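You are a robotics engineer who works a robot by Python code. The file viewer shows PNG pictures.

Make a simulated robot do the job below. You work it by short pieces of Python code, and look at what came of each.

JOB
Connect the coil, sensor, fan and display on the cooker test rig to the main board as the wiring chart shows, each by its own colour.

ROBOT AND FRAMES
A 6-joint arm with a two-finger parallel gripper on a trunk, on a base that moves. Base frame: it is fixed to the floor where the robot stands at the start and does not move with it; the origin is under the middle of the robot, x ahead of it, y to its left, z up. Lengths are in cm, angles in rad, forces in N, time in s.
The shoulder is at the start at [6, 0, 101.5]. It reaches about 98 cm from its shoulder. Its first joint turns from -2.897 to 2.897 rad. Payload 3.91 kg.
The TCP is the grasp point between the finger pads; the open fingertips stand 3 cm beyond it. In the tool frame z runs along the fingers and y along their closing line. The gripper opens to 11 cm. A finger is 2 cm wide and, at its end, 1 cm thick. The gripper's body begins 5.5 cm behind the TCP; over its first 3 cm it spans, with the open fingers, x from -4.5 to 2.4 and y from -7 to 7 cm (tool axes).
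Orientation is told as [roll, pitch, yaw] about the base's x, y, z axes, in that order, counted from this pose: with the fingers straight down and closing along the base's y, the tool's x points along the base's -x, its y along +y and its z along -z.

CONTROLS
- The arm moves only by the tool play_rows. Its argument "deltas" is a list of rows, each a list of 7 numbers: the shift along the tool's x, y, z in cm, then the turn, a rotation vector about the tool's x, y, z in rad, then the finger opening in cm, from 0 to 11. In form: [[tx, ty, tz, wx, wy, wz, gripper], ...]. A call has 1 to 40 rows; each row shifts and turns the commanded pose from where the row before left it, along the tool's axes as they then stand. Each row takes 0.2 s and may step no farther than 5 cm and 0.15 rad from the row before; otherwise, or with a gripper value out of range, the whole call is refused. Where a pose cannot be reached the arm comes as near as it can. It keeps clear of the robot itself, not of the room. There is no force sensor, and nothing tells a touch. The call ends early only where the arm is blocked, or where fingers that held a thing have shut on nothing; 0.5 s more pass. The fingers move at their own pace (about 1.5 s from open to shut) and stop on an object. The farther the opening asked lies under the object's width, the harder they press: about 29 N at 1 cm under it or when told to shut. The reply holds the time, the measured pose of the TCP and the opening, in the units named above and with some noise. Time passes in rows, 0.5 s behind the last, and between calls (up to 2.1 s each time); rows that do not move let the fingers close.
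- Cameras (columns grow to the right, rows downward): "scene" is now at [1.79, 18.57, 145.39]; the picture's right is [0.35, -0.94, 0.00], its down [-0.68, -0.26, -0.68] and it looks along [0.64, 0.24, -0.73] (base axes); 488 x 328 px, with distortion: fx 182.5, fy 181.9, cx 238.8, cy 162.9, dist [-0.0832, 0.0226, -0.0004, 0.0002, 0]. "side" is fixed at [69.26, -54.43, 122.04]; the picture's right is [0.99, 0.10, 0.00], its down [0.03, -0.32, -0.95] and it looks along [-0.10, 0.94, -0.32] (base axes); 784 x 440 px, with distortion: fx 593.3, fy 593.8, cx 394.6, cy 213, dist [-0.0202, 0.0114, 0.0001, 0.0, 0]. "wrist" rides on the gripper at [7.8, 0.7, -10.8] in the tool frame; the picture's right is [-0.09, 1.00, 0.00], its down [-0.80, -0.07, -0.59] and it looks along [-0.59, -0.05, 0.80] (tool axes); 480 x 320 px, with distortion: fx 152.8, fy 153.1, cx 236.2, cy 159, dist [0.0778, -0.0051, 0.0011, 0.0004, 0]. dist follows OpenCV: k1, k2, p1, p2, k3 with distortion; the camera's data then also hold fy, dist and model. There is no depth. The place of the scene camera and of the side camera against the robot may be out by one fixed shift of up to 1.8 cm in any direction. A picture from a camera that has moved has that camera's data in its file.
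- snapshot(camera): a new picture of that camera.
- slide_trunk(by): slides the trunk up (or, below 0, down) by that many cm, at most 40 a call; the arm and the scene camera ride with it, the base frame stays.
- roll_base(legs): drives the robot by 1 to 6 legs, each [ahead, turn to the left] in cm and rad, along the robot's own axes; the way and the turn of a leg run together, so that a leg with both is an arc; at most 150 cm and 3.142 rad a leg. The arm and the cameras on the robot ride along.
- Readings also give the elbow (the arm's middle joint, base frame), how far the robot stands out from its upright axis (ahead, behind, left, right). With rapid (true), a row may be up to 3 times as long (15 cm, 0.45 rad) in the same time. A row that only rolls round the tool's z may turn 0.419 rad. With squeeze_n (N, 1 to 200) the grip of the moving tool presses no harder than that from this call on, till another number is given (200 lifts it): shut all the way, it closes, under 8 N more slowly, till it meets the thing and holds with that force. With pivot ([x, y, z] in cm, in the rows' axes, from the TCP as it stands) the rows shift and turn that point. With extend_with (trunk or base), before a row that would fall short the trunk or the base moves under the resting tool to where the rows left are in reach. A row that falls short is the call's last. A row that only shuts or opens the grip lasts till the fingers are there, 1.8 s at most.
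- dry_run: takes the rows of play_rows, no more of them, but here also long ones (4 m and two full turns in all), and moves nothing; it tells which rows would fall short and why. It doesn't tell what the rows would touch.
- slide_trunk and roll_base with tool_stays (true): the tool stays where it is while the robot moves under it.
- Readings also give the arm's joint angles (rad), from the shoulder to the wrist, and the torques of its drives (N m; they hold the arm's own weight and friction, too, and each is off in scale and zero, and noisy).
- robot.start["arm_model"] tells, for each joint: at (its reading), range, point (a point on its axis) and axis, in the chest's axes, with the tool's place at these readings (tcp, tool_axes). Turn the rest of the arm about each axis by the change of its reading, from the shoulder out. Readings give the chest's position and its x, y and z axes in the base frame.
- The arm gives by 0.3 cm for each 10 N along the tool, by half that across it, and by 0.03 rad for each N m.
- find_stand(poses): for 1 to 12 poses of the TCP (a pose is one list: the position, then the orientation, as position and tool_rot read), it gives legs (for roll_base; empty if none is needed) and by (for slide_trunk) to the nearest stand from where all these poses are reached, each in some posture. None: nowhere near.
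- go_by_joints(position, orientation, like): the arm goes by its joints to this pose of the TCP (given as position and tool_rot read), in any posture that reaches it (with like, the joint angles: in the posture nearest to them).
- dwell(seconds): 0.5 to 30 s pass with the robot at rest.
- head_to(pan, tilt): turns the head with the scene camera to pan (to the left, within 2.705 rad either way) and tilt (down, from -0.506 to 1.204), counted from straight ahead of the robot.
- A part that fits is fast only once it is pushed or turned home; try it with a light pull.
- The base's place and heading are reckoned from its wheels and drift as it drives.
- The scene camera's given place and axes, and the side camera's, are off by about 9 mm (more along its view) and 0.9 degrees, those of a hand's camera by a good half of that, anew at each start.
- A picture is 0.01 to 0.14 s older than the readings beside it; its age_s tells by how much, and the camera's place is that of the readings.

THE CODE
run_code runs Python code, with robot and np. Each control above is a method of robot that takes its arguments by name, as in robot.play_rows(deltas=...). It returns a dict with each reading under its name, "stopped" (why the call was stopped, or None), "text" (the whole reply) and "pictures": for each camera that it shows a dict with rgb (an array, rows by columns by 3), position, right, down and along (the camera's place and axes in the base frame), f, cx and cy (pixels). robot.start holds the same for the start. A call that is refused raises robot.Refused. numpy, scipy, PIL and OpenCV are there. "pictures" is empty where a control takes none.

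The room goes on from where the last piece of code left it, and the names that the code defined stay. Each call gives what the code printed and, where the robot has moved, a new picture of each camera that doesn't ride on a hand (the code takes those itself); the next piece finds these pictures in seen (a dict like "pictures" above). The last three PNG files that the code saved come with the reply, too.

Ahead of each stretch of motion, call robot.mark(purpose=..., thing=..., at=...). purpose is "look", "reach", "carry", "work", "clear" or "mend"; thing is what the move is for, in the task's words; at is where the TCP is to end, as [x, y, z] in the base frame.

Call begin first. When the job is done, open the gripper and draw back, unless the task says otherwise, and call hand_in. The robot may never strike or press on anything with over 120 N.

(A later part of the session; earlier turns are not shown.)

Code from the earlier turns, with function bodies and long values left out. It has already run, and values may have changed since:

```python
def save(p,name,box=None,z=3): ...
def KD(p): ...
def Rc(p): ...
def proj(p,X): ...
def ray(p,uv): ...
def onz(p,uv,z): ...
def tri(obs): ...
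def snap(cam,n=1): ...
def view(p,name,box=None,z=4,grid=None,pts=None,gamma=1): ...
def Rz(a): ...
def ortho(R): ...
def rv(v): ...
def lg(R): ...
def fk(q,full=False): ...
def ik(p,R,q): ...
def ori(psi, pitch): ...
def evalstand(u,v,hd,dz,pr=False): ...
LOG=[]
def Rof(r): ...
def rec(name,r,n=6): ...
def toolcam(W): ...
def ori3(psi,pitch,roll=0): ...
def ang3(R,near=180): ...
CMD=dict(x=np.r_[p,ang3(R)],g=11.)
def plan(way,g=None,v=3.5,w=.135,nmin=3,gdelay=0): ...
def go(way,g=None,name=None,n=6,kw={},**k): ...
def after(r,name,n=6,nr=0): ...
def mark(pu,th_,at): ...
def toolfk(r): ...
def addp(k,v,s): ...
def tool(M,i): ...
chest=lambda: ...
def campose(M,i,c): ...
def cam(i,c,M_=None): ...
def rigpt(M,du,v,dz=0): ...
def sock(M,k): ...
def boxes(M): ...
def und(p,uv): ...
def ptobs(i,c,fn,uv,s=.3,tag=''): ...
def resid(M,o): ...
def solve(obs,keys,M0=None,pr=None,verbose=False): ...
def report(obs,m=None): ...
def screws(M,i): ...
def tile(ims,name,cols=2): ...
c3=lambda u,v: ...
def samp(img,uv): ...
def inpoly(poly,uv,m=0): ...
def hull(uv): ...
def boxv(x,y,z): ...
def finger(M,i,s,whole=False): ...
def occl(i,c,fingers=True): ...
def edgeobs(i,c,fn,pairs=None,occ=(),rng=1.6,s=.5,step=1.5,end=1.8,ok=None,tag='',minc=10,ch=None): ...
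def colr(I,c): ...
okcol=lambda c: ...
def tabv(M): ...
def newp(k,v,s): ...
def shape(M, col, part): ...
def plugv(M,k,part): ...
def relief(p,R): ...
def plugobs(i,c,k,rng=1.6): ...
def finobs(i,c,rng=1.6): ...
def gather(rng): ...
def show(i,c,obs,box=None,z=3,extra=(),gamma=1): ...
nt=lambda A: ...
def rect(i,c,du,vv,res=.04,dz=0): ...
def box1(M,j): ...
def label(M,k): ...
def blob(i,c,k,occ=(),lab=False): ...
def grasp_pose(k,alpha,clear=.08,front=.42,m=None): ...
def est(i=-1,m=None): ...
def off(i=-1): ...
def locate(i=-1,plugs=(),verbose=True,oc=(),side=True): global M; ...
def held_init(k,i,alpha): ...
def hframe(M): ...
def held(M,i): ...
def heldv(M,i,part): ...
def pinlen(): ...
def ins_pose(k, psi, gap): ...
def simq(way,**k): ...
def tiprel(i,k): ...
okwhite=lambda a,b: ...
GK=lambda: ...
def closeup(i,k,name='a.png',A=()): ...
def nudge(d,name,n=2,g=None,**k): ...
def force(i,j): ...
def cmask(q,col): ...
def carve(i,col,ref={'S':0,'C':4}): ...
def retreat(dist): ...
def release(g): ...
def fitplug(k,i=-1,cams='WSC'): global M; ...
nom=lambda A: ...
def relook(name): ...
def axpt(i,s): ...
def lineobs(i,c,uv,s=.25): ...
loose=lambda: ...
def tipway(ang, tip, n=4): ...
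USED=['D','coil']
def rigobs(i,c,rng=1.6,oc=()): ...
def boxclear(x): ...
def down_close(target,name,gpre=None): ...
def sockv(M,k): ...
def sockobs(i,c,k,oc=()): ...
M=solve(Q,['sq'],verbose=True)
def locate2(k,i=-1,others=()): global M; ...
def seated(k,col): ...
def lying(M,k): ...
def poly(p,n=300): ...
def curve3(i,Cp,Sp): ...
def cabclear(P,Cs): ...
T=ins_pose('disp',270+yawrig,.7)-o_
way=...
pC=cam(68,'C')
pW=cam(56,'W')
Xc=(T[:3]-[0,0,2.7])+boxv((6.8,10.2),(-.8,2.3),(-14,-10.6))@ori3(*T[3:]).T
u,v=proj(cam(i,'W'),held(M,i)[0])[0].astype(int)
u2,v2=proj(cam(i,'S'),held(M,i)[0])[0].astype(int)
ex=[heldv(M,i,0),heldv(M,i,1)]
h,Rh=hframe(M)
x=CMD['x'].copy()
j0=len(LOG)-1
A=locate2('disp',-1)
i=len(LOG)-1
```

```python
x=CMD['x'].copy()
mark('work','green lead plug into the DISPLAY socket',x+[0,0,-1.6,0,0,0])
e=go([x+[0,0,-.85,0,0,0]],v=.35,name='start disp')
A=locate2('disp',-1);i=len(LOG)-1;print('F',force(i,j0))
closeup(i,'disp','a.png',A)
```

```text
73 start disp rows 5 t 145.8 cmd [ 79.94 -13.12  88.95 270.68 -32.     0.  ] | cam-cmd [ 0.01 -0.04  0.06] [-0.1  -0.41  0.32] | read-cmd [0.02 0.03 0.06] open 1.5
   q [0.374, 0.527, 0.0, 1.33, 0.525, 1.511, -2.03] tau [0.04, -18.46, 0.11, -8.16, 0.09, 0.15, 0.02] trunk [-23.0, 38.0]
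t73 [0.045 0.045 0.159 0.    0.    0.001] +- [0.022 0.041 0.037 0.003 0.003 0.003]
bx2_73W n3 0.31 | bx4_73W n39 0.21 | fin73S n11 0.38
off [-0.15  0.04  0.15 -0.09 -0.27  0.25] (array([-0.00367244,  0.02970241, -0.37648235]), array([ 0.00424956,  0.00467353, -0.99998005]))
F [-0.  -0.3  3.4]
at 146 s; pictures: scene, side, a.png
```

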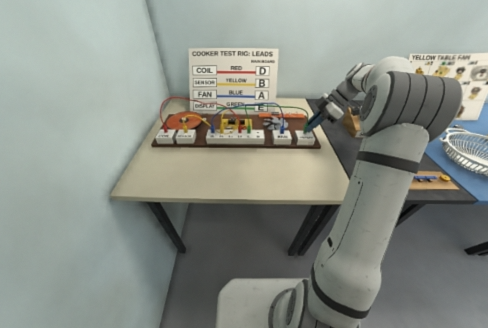

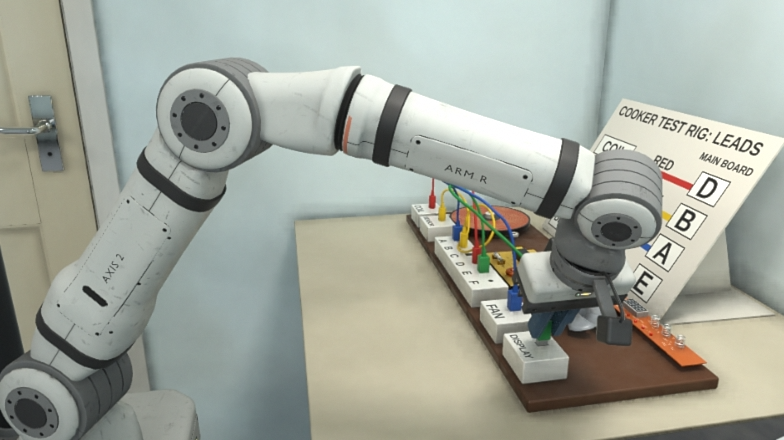

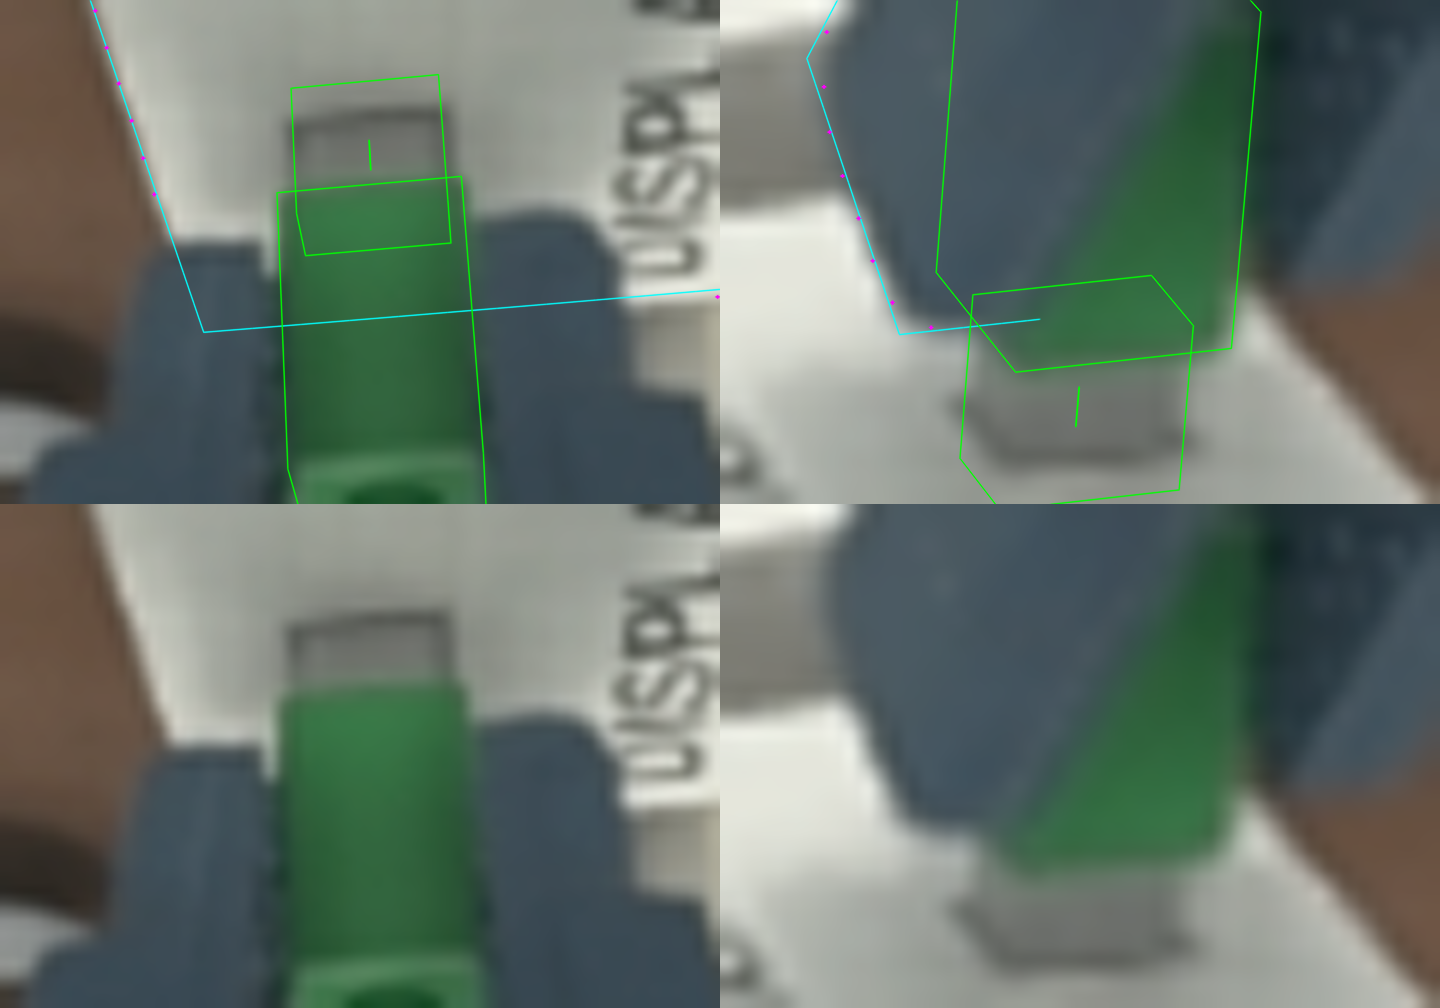

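```python
x=CMD['x'].copy()
e=go([x+[0,0,-1.55,0,0,0]],v=.4,name='press disp')
A=locate2('disp',-1);i=len(LOG)-1;print('F',force(i,j0))
closeup(i,'disp','a.png',A)
```

```text
74 press disp rows 6 t 147.1 cmd [ 79.94 -13.12  87.4  270.68 -32.     0.  ] | cam-cmd [ 0.01 -0.1   1.  ] [-0.3  -0.76  0.79] | read-cmd [-0.18  0.04  0.85] open 1.5
   q [0.375, 0.529, 0.0, 1.351, 0.534, 1.489, -2.047] tau [-0.17, -9.32, 0.17, -1.63, -1.52, -0.27, 0.0] trunk [-23.0, 38.0]
t74 [ 0.013 -0.006  0.112 -0.     0.001  0.001] +- [0.022 0.043 0.035 0.003 0.003 0.003]
bx2_74W n3 0.14 | bx4_74W n36 0.19 | fin74S n2 0.29 | fin74S n10 0.43
off [-0.17  0.07  0.83 -0.09 -0.6   0.64] (array([ 0.00511675,  0.09673846, -1.22821369]), array([ 0.01107195,  0.0106106 , -0.99988241]))
F [ 1.7 -2.  20. ]
at 147 s; pictures: scene, side, a.png
```

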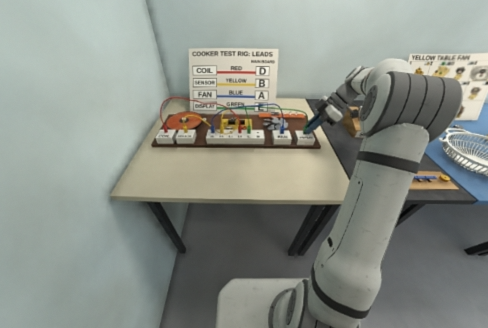

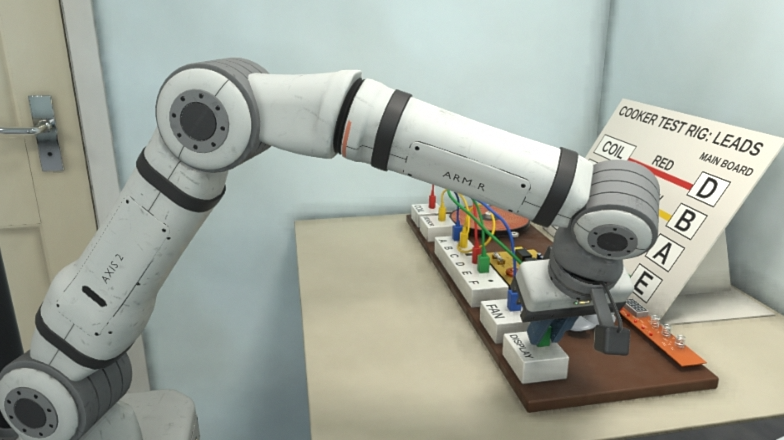

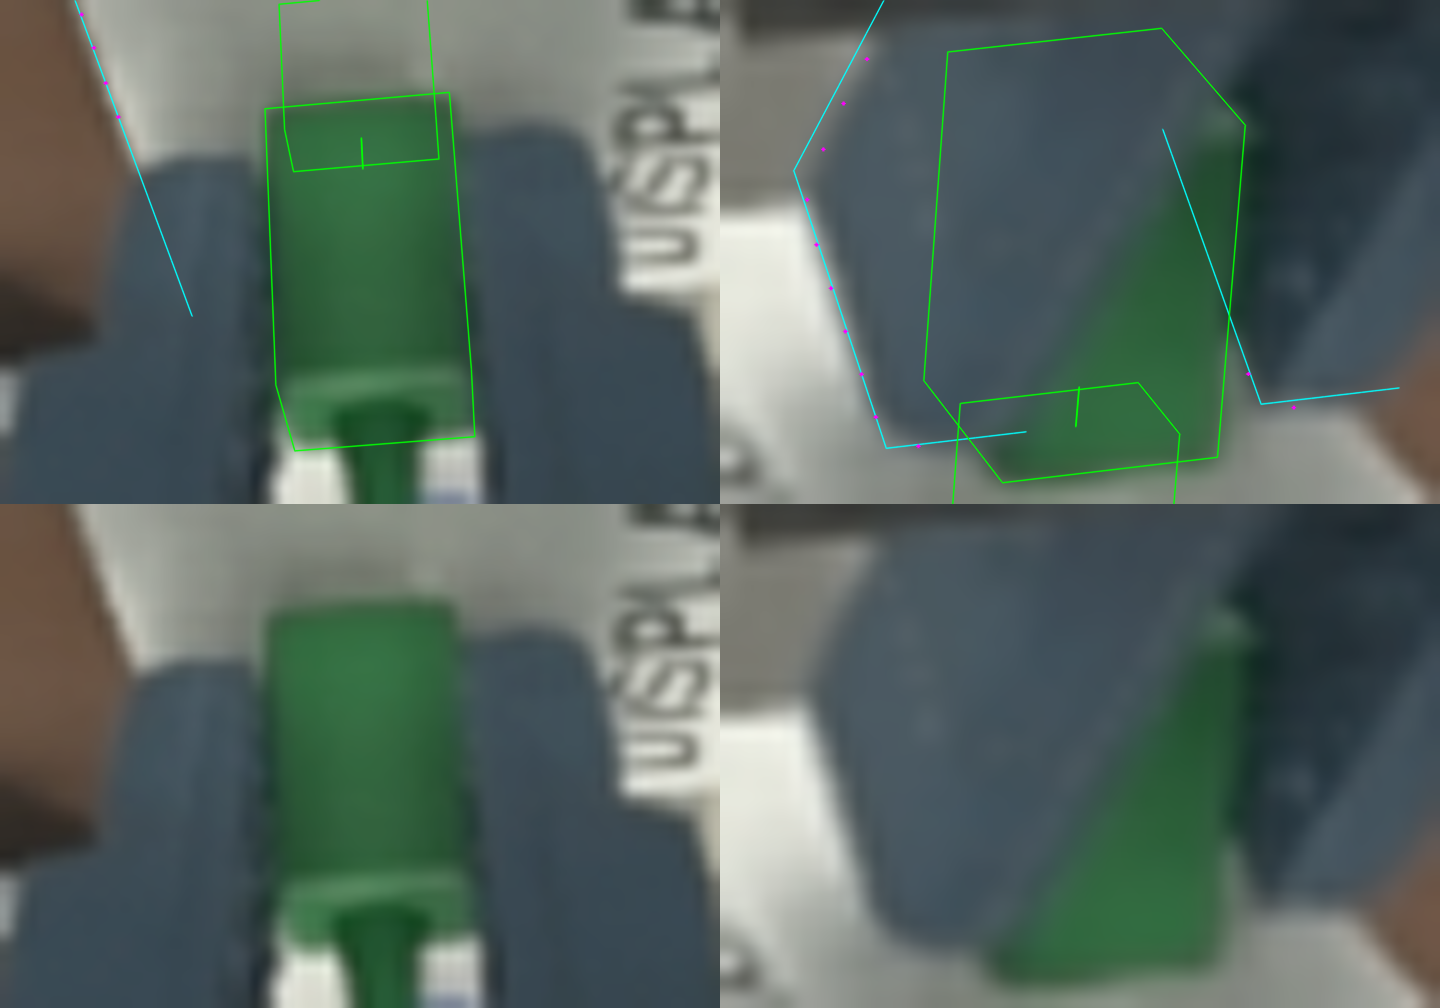

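```python
x=CMD['x'].copy()
mark('work','light pull on the green lead plug in the DISPLAY socket',x+[0,0,1.1,0,0,0])
e=go([x+[0,0,1.12,0,0,0]],v=.6,name='pull disp')
A=locate2('disp',-1);i=len(LOG)-1;print('F',force(i,j0))
closeup(i,'disp','a.png',A)
tile([view(cam(i,'S'),None,(400,135,640,395),3),view(cam(i,'C'),None,(150,50,330,200),4)],'b.png')
```

```text
75 pull disp rows 4 t 148.1 cmd [ 79.94 -13.12  88.52 270.68 -32.     0.  ] | cam-cmd [-0.03 -0.04 -0.32] [-0.12 -0.13  0.05] | read-cmd [-0.08  0.11 -0.23] open 1.5
   q [0.372, 0.529, 0.0, 1.342, 0.522, 1.497, -2.033] tau [-0.7, -23.29, 0.02, -12.05, 1.17, 0.6, 0.03] trunk [-23.0, 38.0]
t75 [ 0.049  0.004 -0.033 -0.     0.     0.001] +- [0.021 0.04  0.033 0.003 0.003 0.003]
bx2_75W n3 0.24 | bx4_75W n37 0.19 | fin75S n2 0.31 | fin75S n10 0.48
off [-0.15  0.05 -0.22 -0.16 -0.02  0.14] (array([-0.01511174,  0.0228349 , -1.1766495 ]), array([ 0.00241592,  0.00036848, -0.99999701]))
F [-0.8 -0.7 -5.9]
at 148 s; pictures: scene, side, a.png, b.png
```

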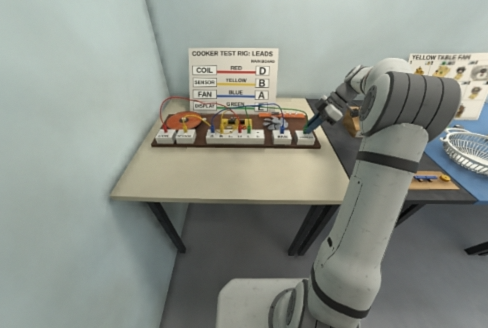

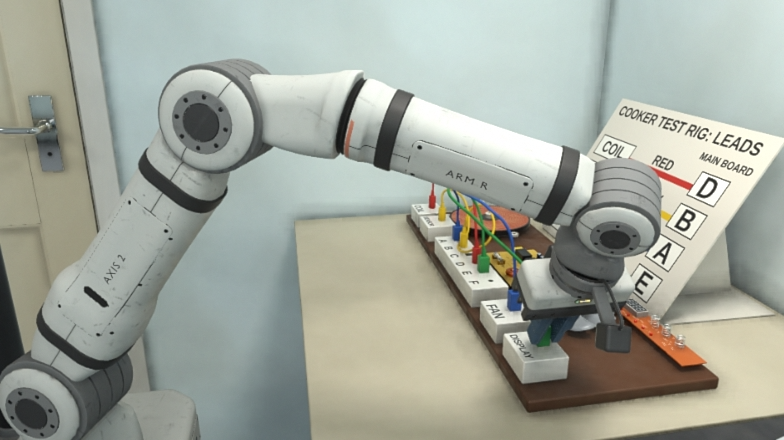

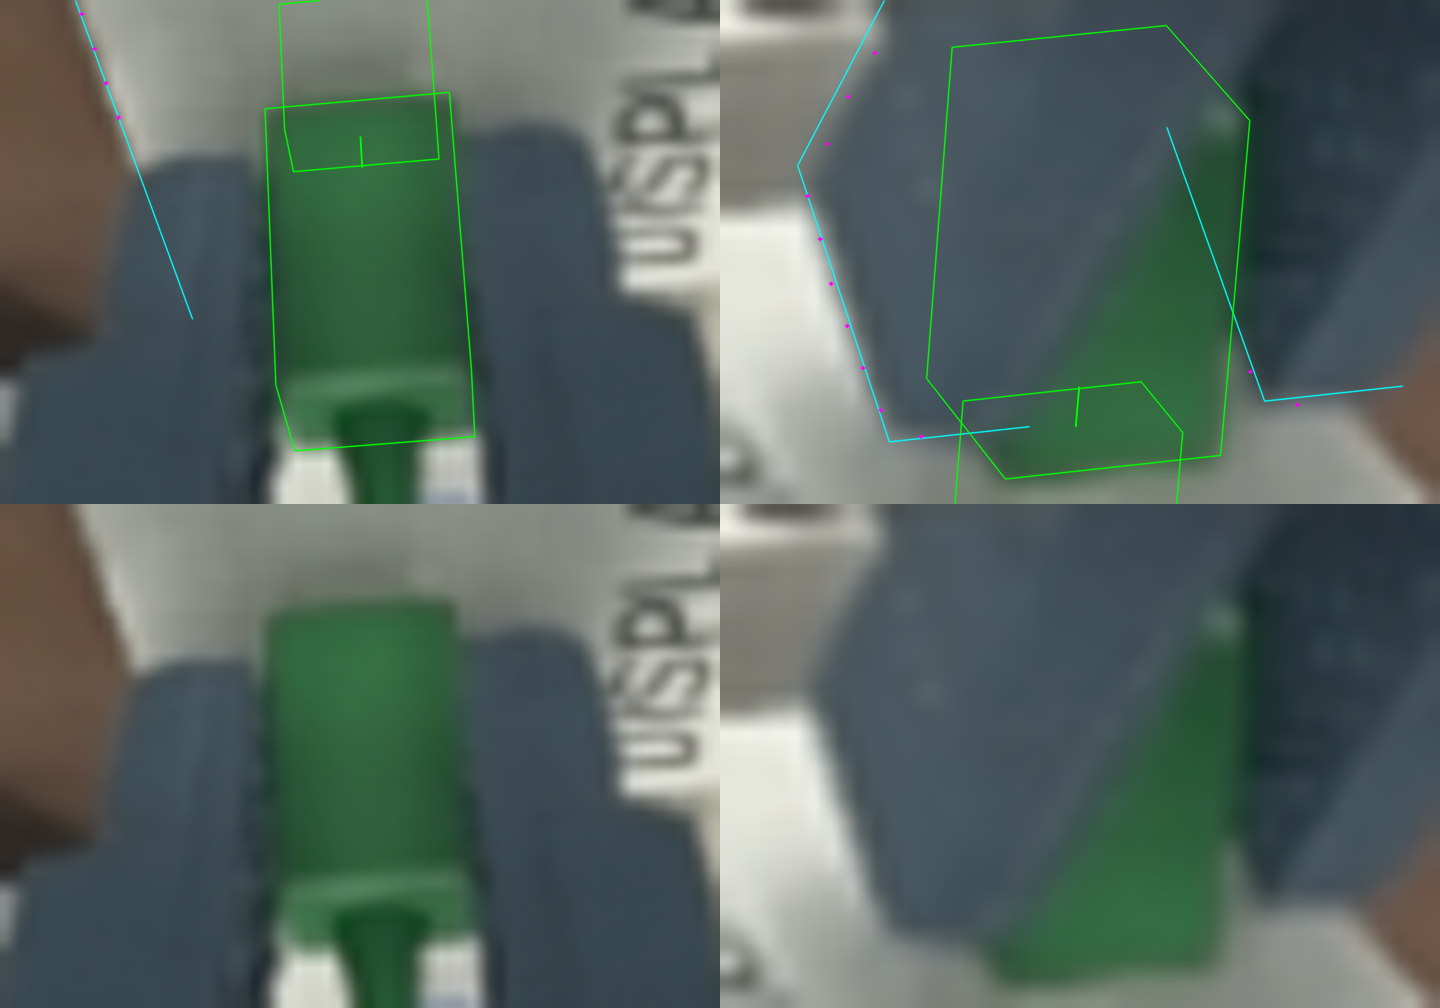

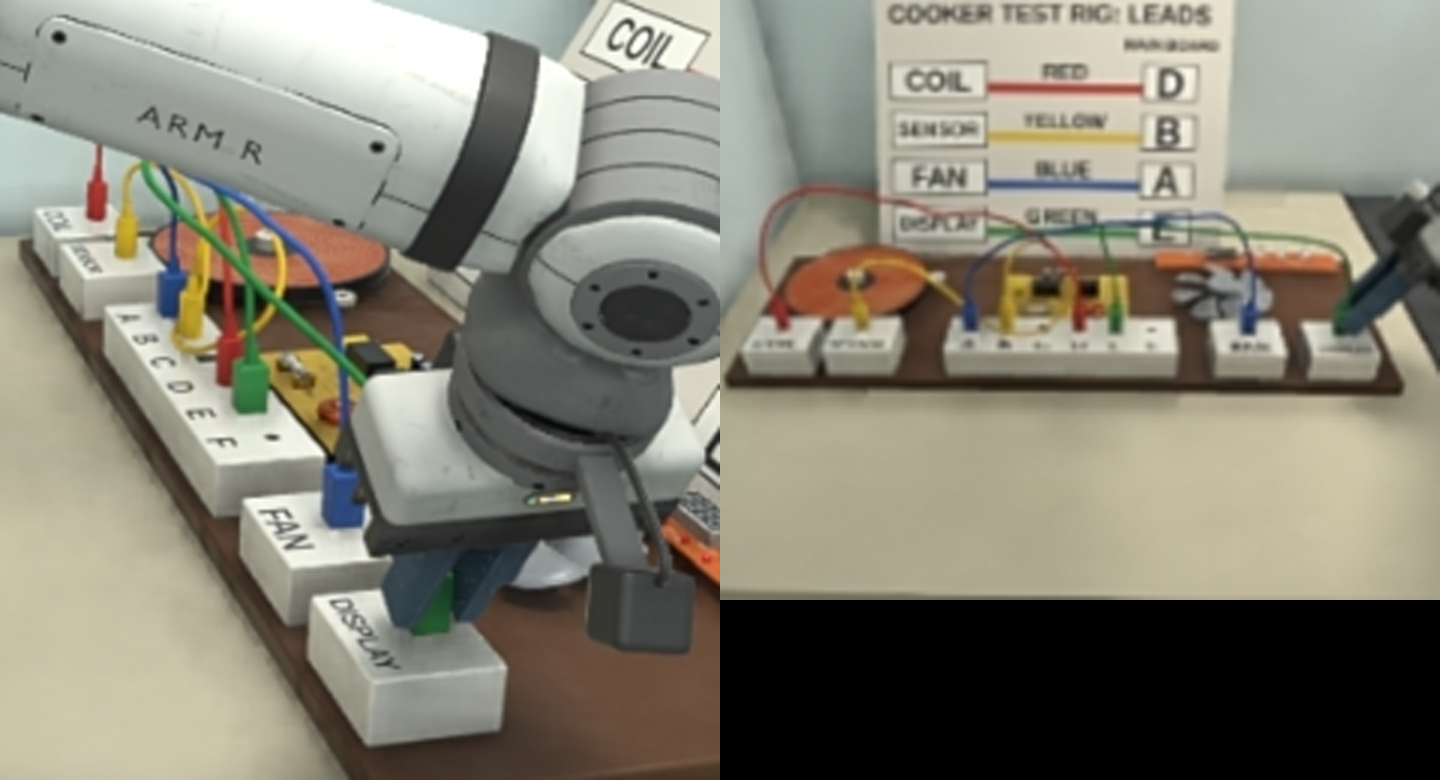

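```python
way=[retreat(5),[75.5,-17.5,99.5,270.68,-28,0],[69,-18,107,270.68,-22,0]]
P=simq(way)
mark('clear','green lead plug in the DISPLAY socket',way[-1])
release(3.0)
e=go(way,g=8,name='clear',n=16);i=len(LOG)-1
ims=[];ims2=[]
for k,c in (('coil','r'),('sensor','y'),('A','b'),('B','y'),('D','r'),('E','g'),('fan','b'),('disp','g')):
    u,v=proj(cam(i,'S'),sock(M,k)+[0,0,1.2])[0].astype(int);bx=(u-17,v-17,u+17,v+17)
    ims.append(show(i,'S',[],bx,10,[seated(k,c)]));ims2.append(show(i,'S',[],bx,10))
tile(ims[:4]+ims2[:4]+ims[4:]+ims2[4:],'a.png',4)
view(cam(i,'S'),'b.png',(395,90,784,420),3.5)
view(cam(i,'C'),'c.png',(140,40,330,160),7)
```

```text
rows 9 margin 0.16 min|q6| 1.5 max dq 0.07 max v -11.4 max u 86.2 min z 86.45 min z over rig 86.45 end q [ 0.48  0.27  0.    1.18  0.36  1.85 -1.97]
open 2.99 None
76 clear rows 9 t 151.2 cmd [ 69.   -18.   107.   270.68 -22.     0.  ] | cam-cmd [ 0.09 -0.   -0.14] [-0.17 -0.28  0.29] | read-cmd [-0.   -0.02 -0.03] open 7.96
   q [0.478, 0.264, 0.0, 1.197, 0.36, 1.841, -1.972] tau [-0.11, -15.32, -0.07, -9.2, 0.4, 0.35, -0.02] trunk [-23.0, 38.0]
at 151 s; pictures: scene, side, a.png, b.png, c.png
```

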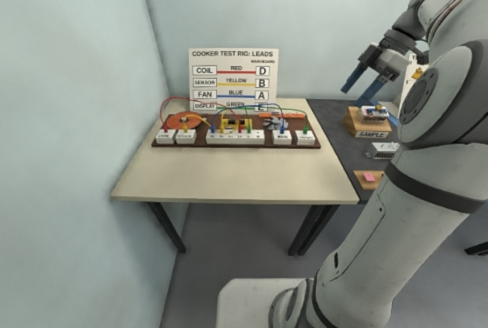

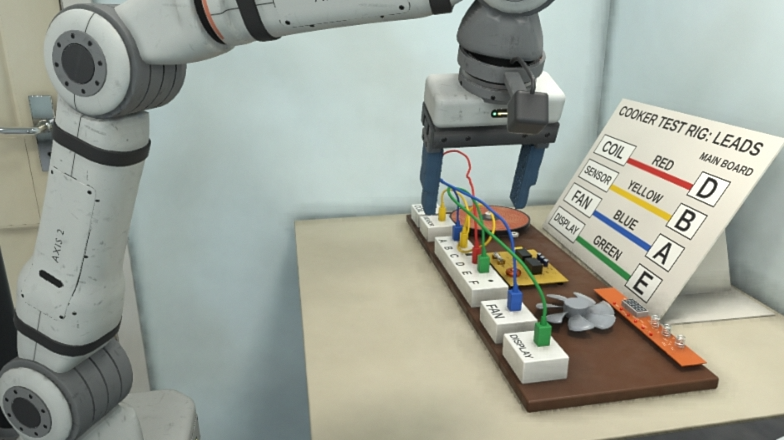

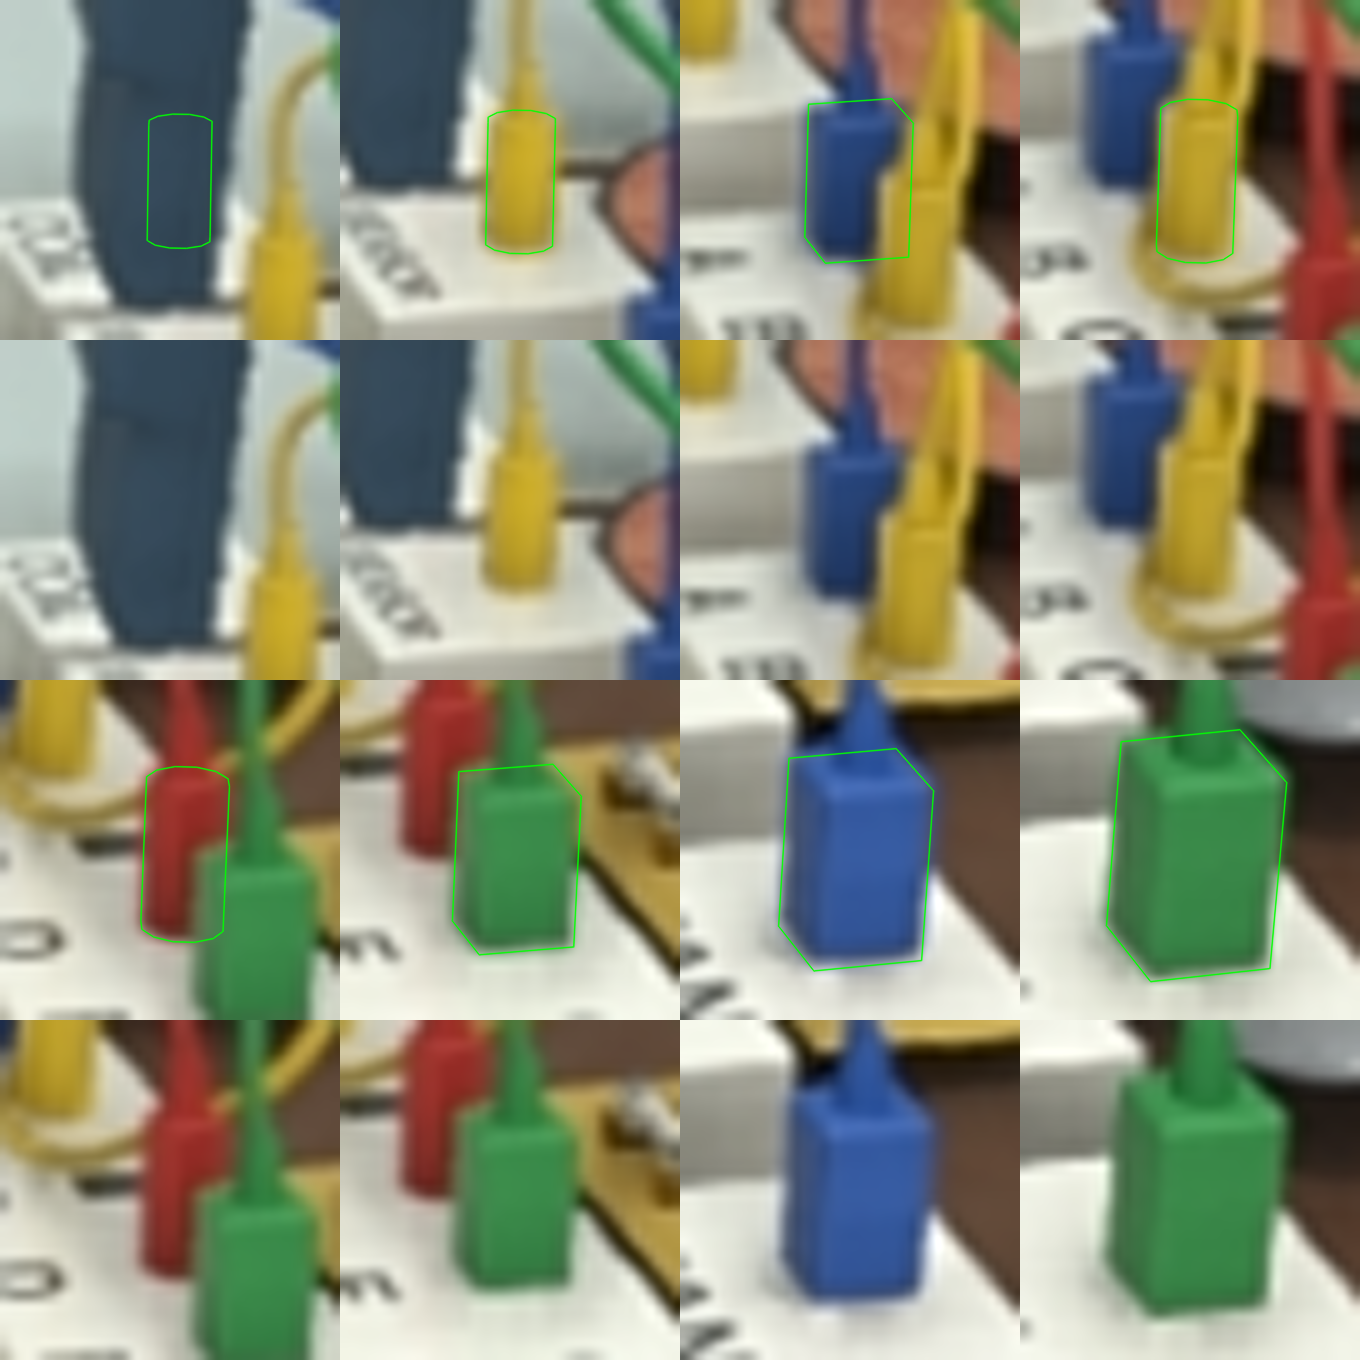

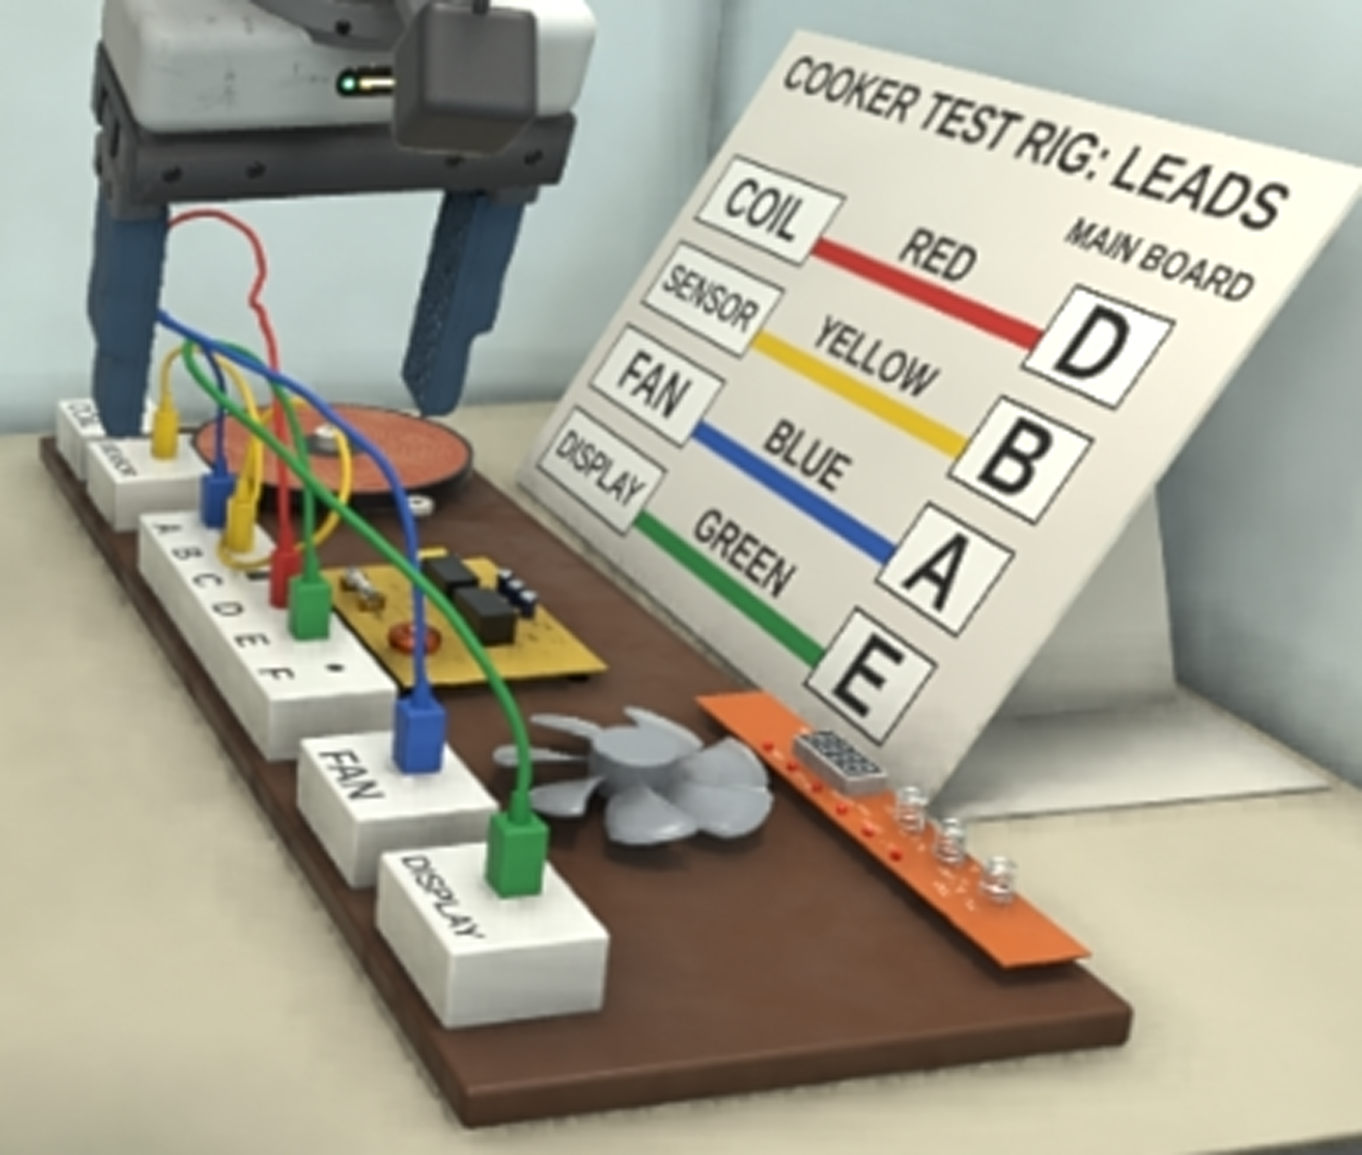

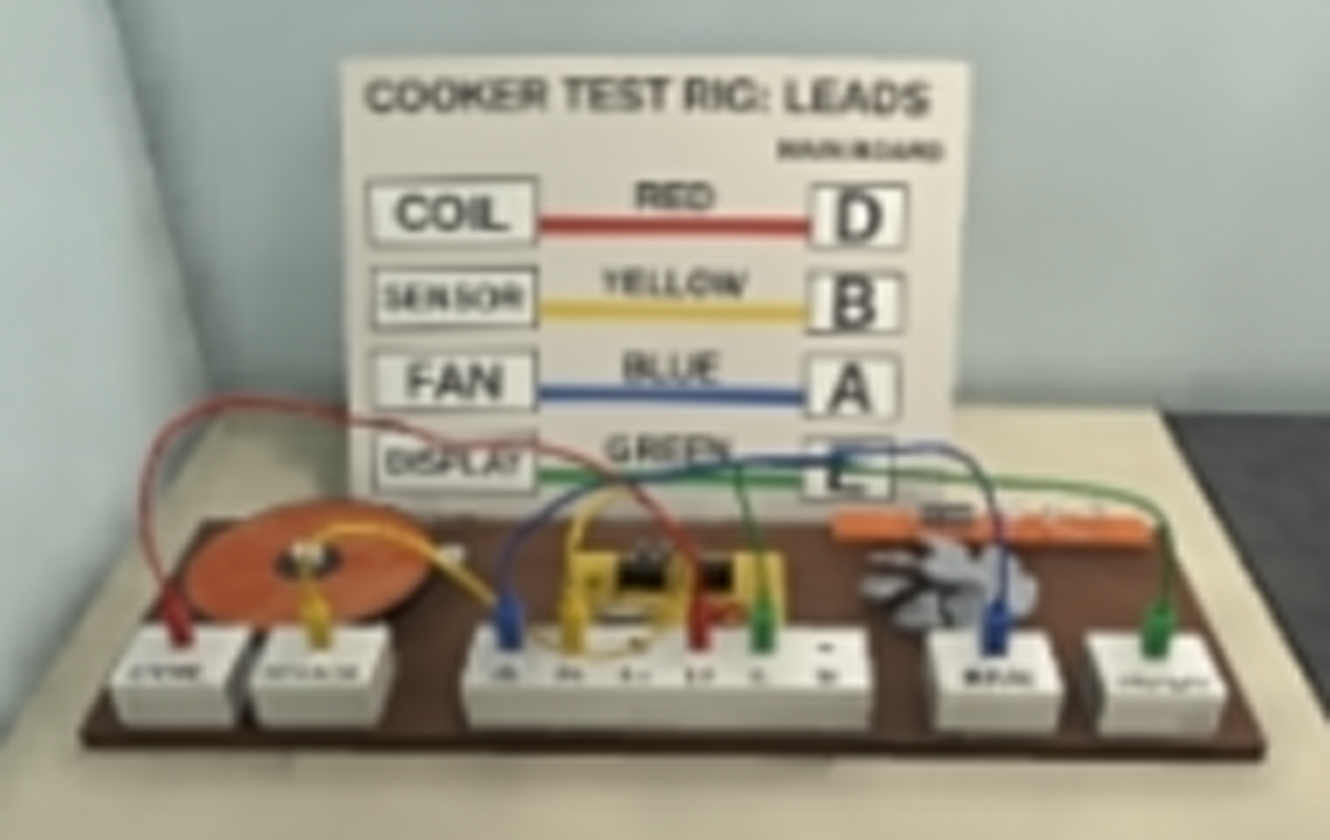

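```python
ims=[]
for j,c,h,z in ((24,'S',17,10),(75,'S',17,10),(24,'C',10,17),(76,'C',10,17)):
    u,v=proj(cam(j,c),sock(M,'coil')+[0,0,1.2])[0].astype(int);ims.append(show(j,c,[],(u-h,v-h,u+h,v+h),z,[seated('coil','r')]))
tile(ims,'a.png',4)
tile([view(cam(2,'S'),None,None,1),view(cam(76,'S'),None,None,1),view(cam(16,'C'),None,(292,60,488,200),4),view(cam(76,'C'),None,(292,60,488,200),4)],'b.png')
view(cam(76,'W'),'c.png',None,2.5)
```

```text
at 151 s; pictures: a.png, b.png, c.png
```

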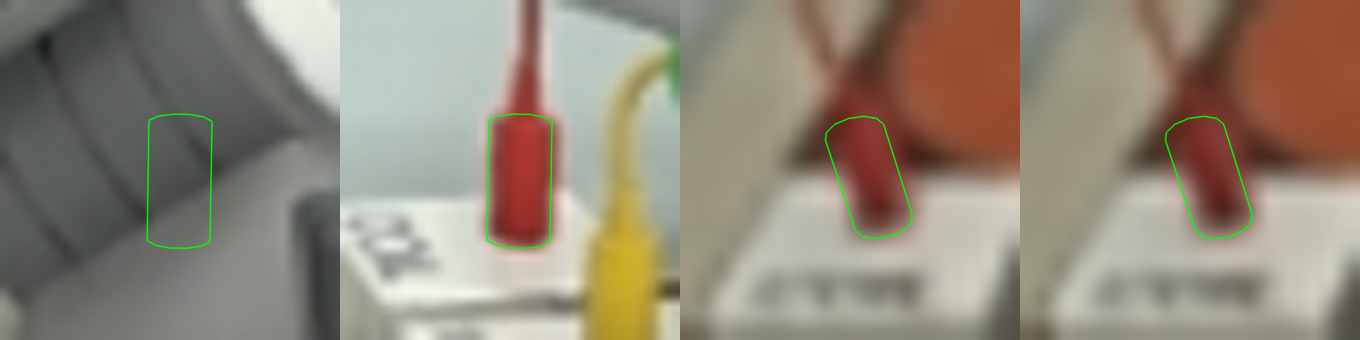

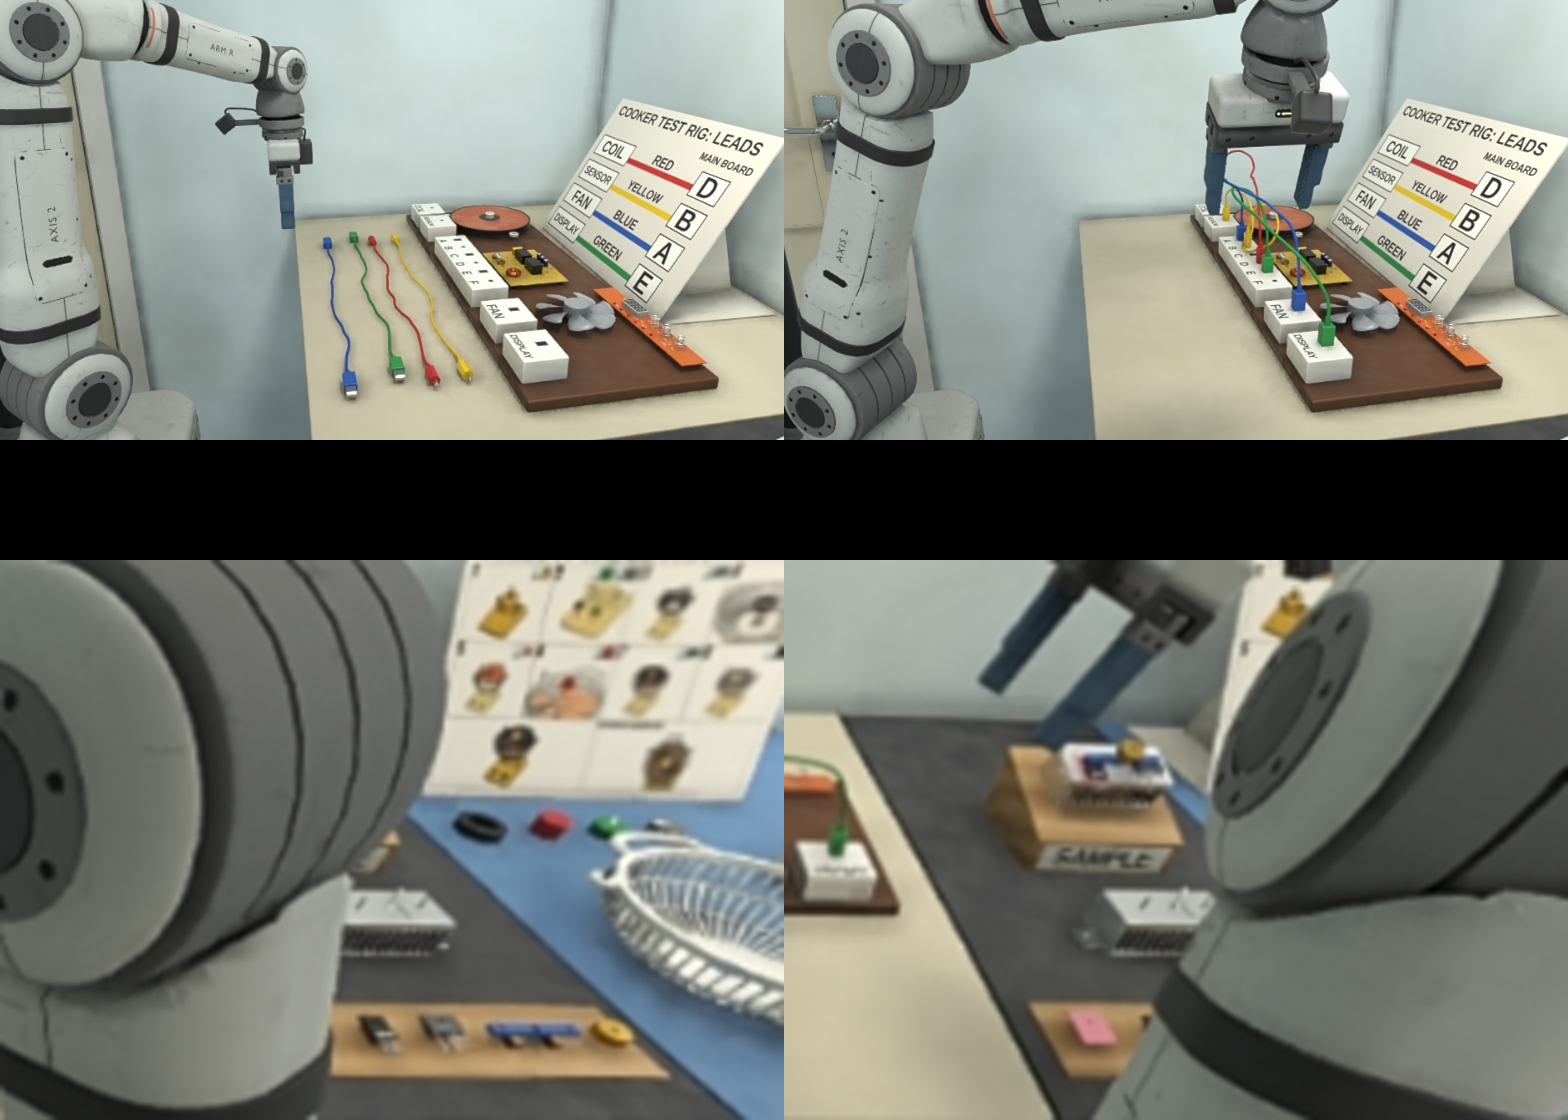

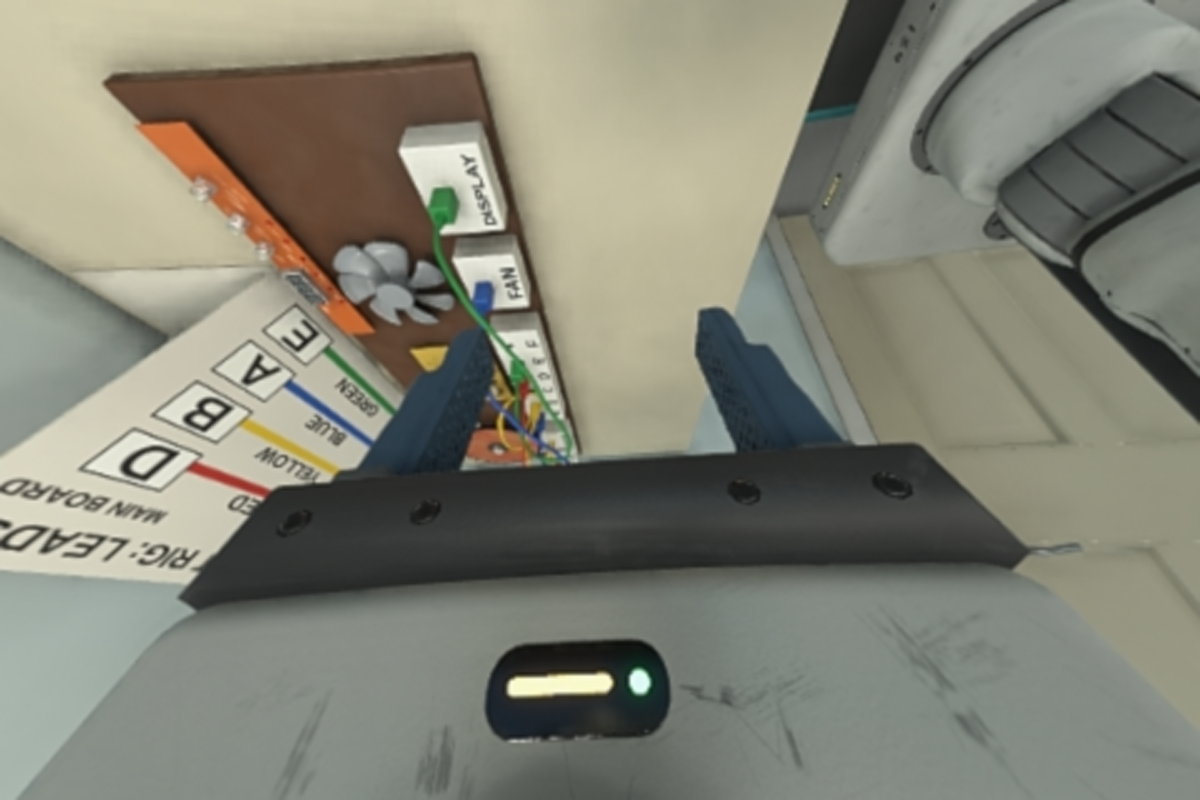

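Request:
hand_in()

```text
Handed in.
```

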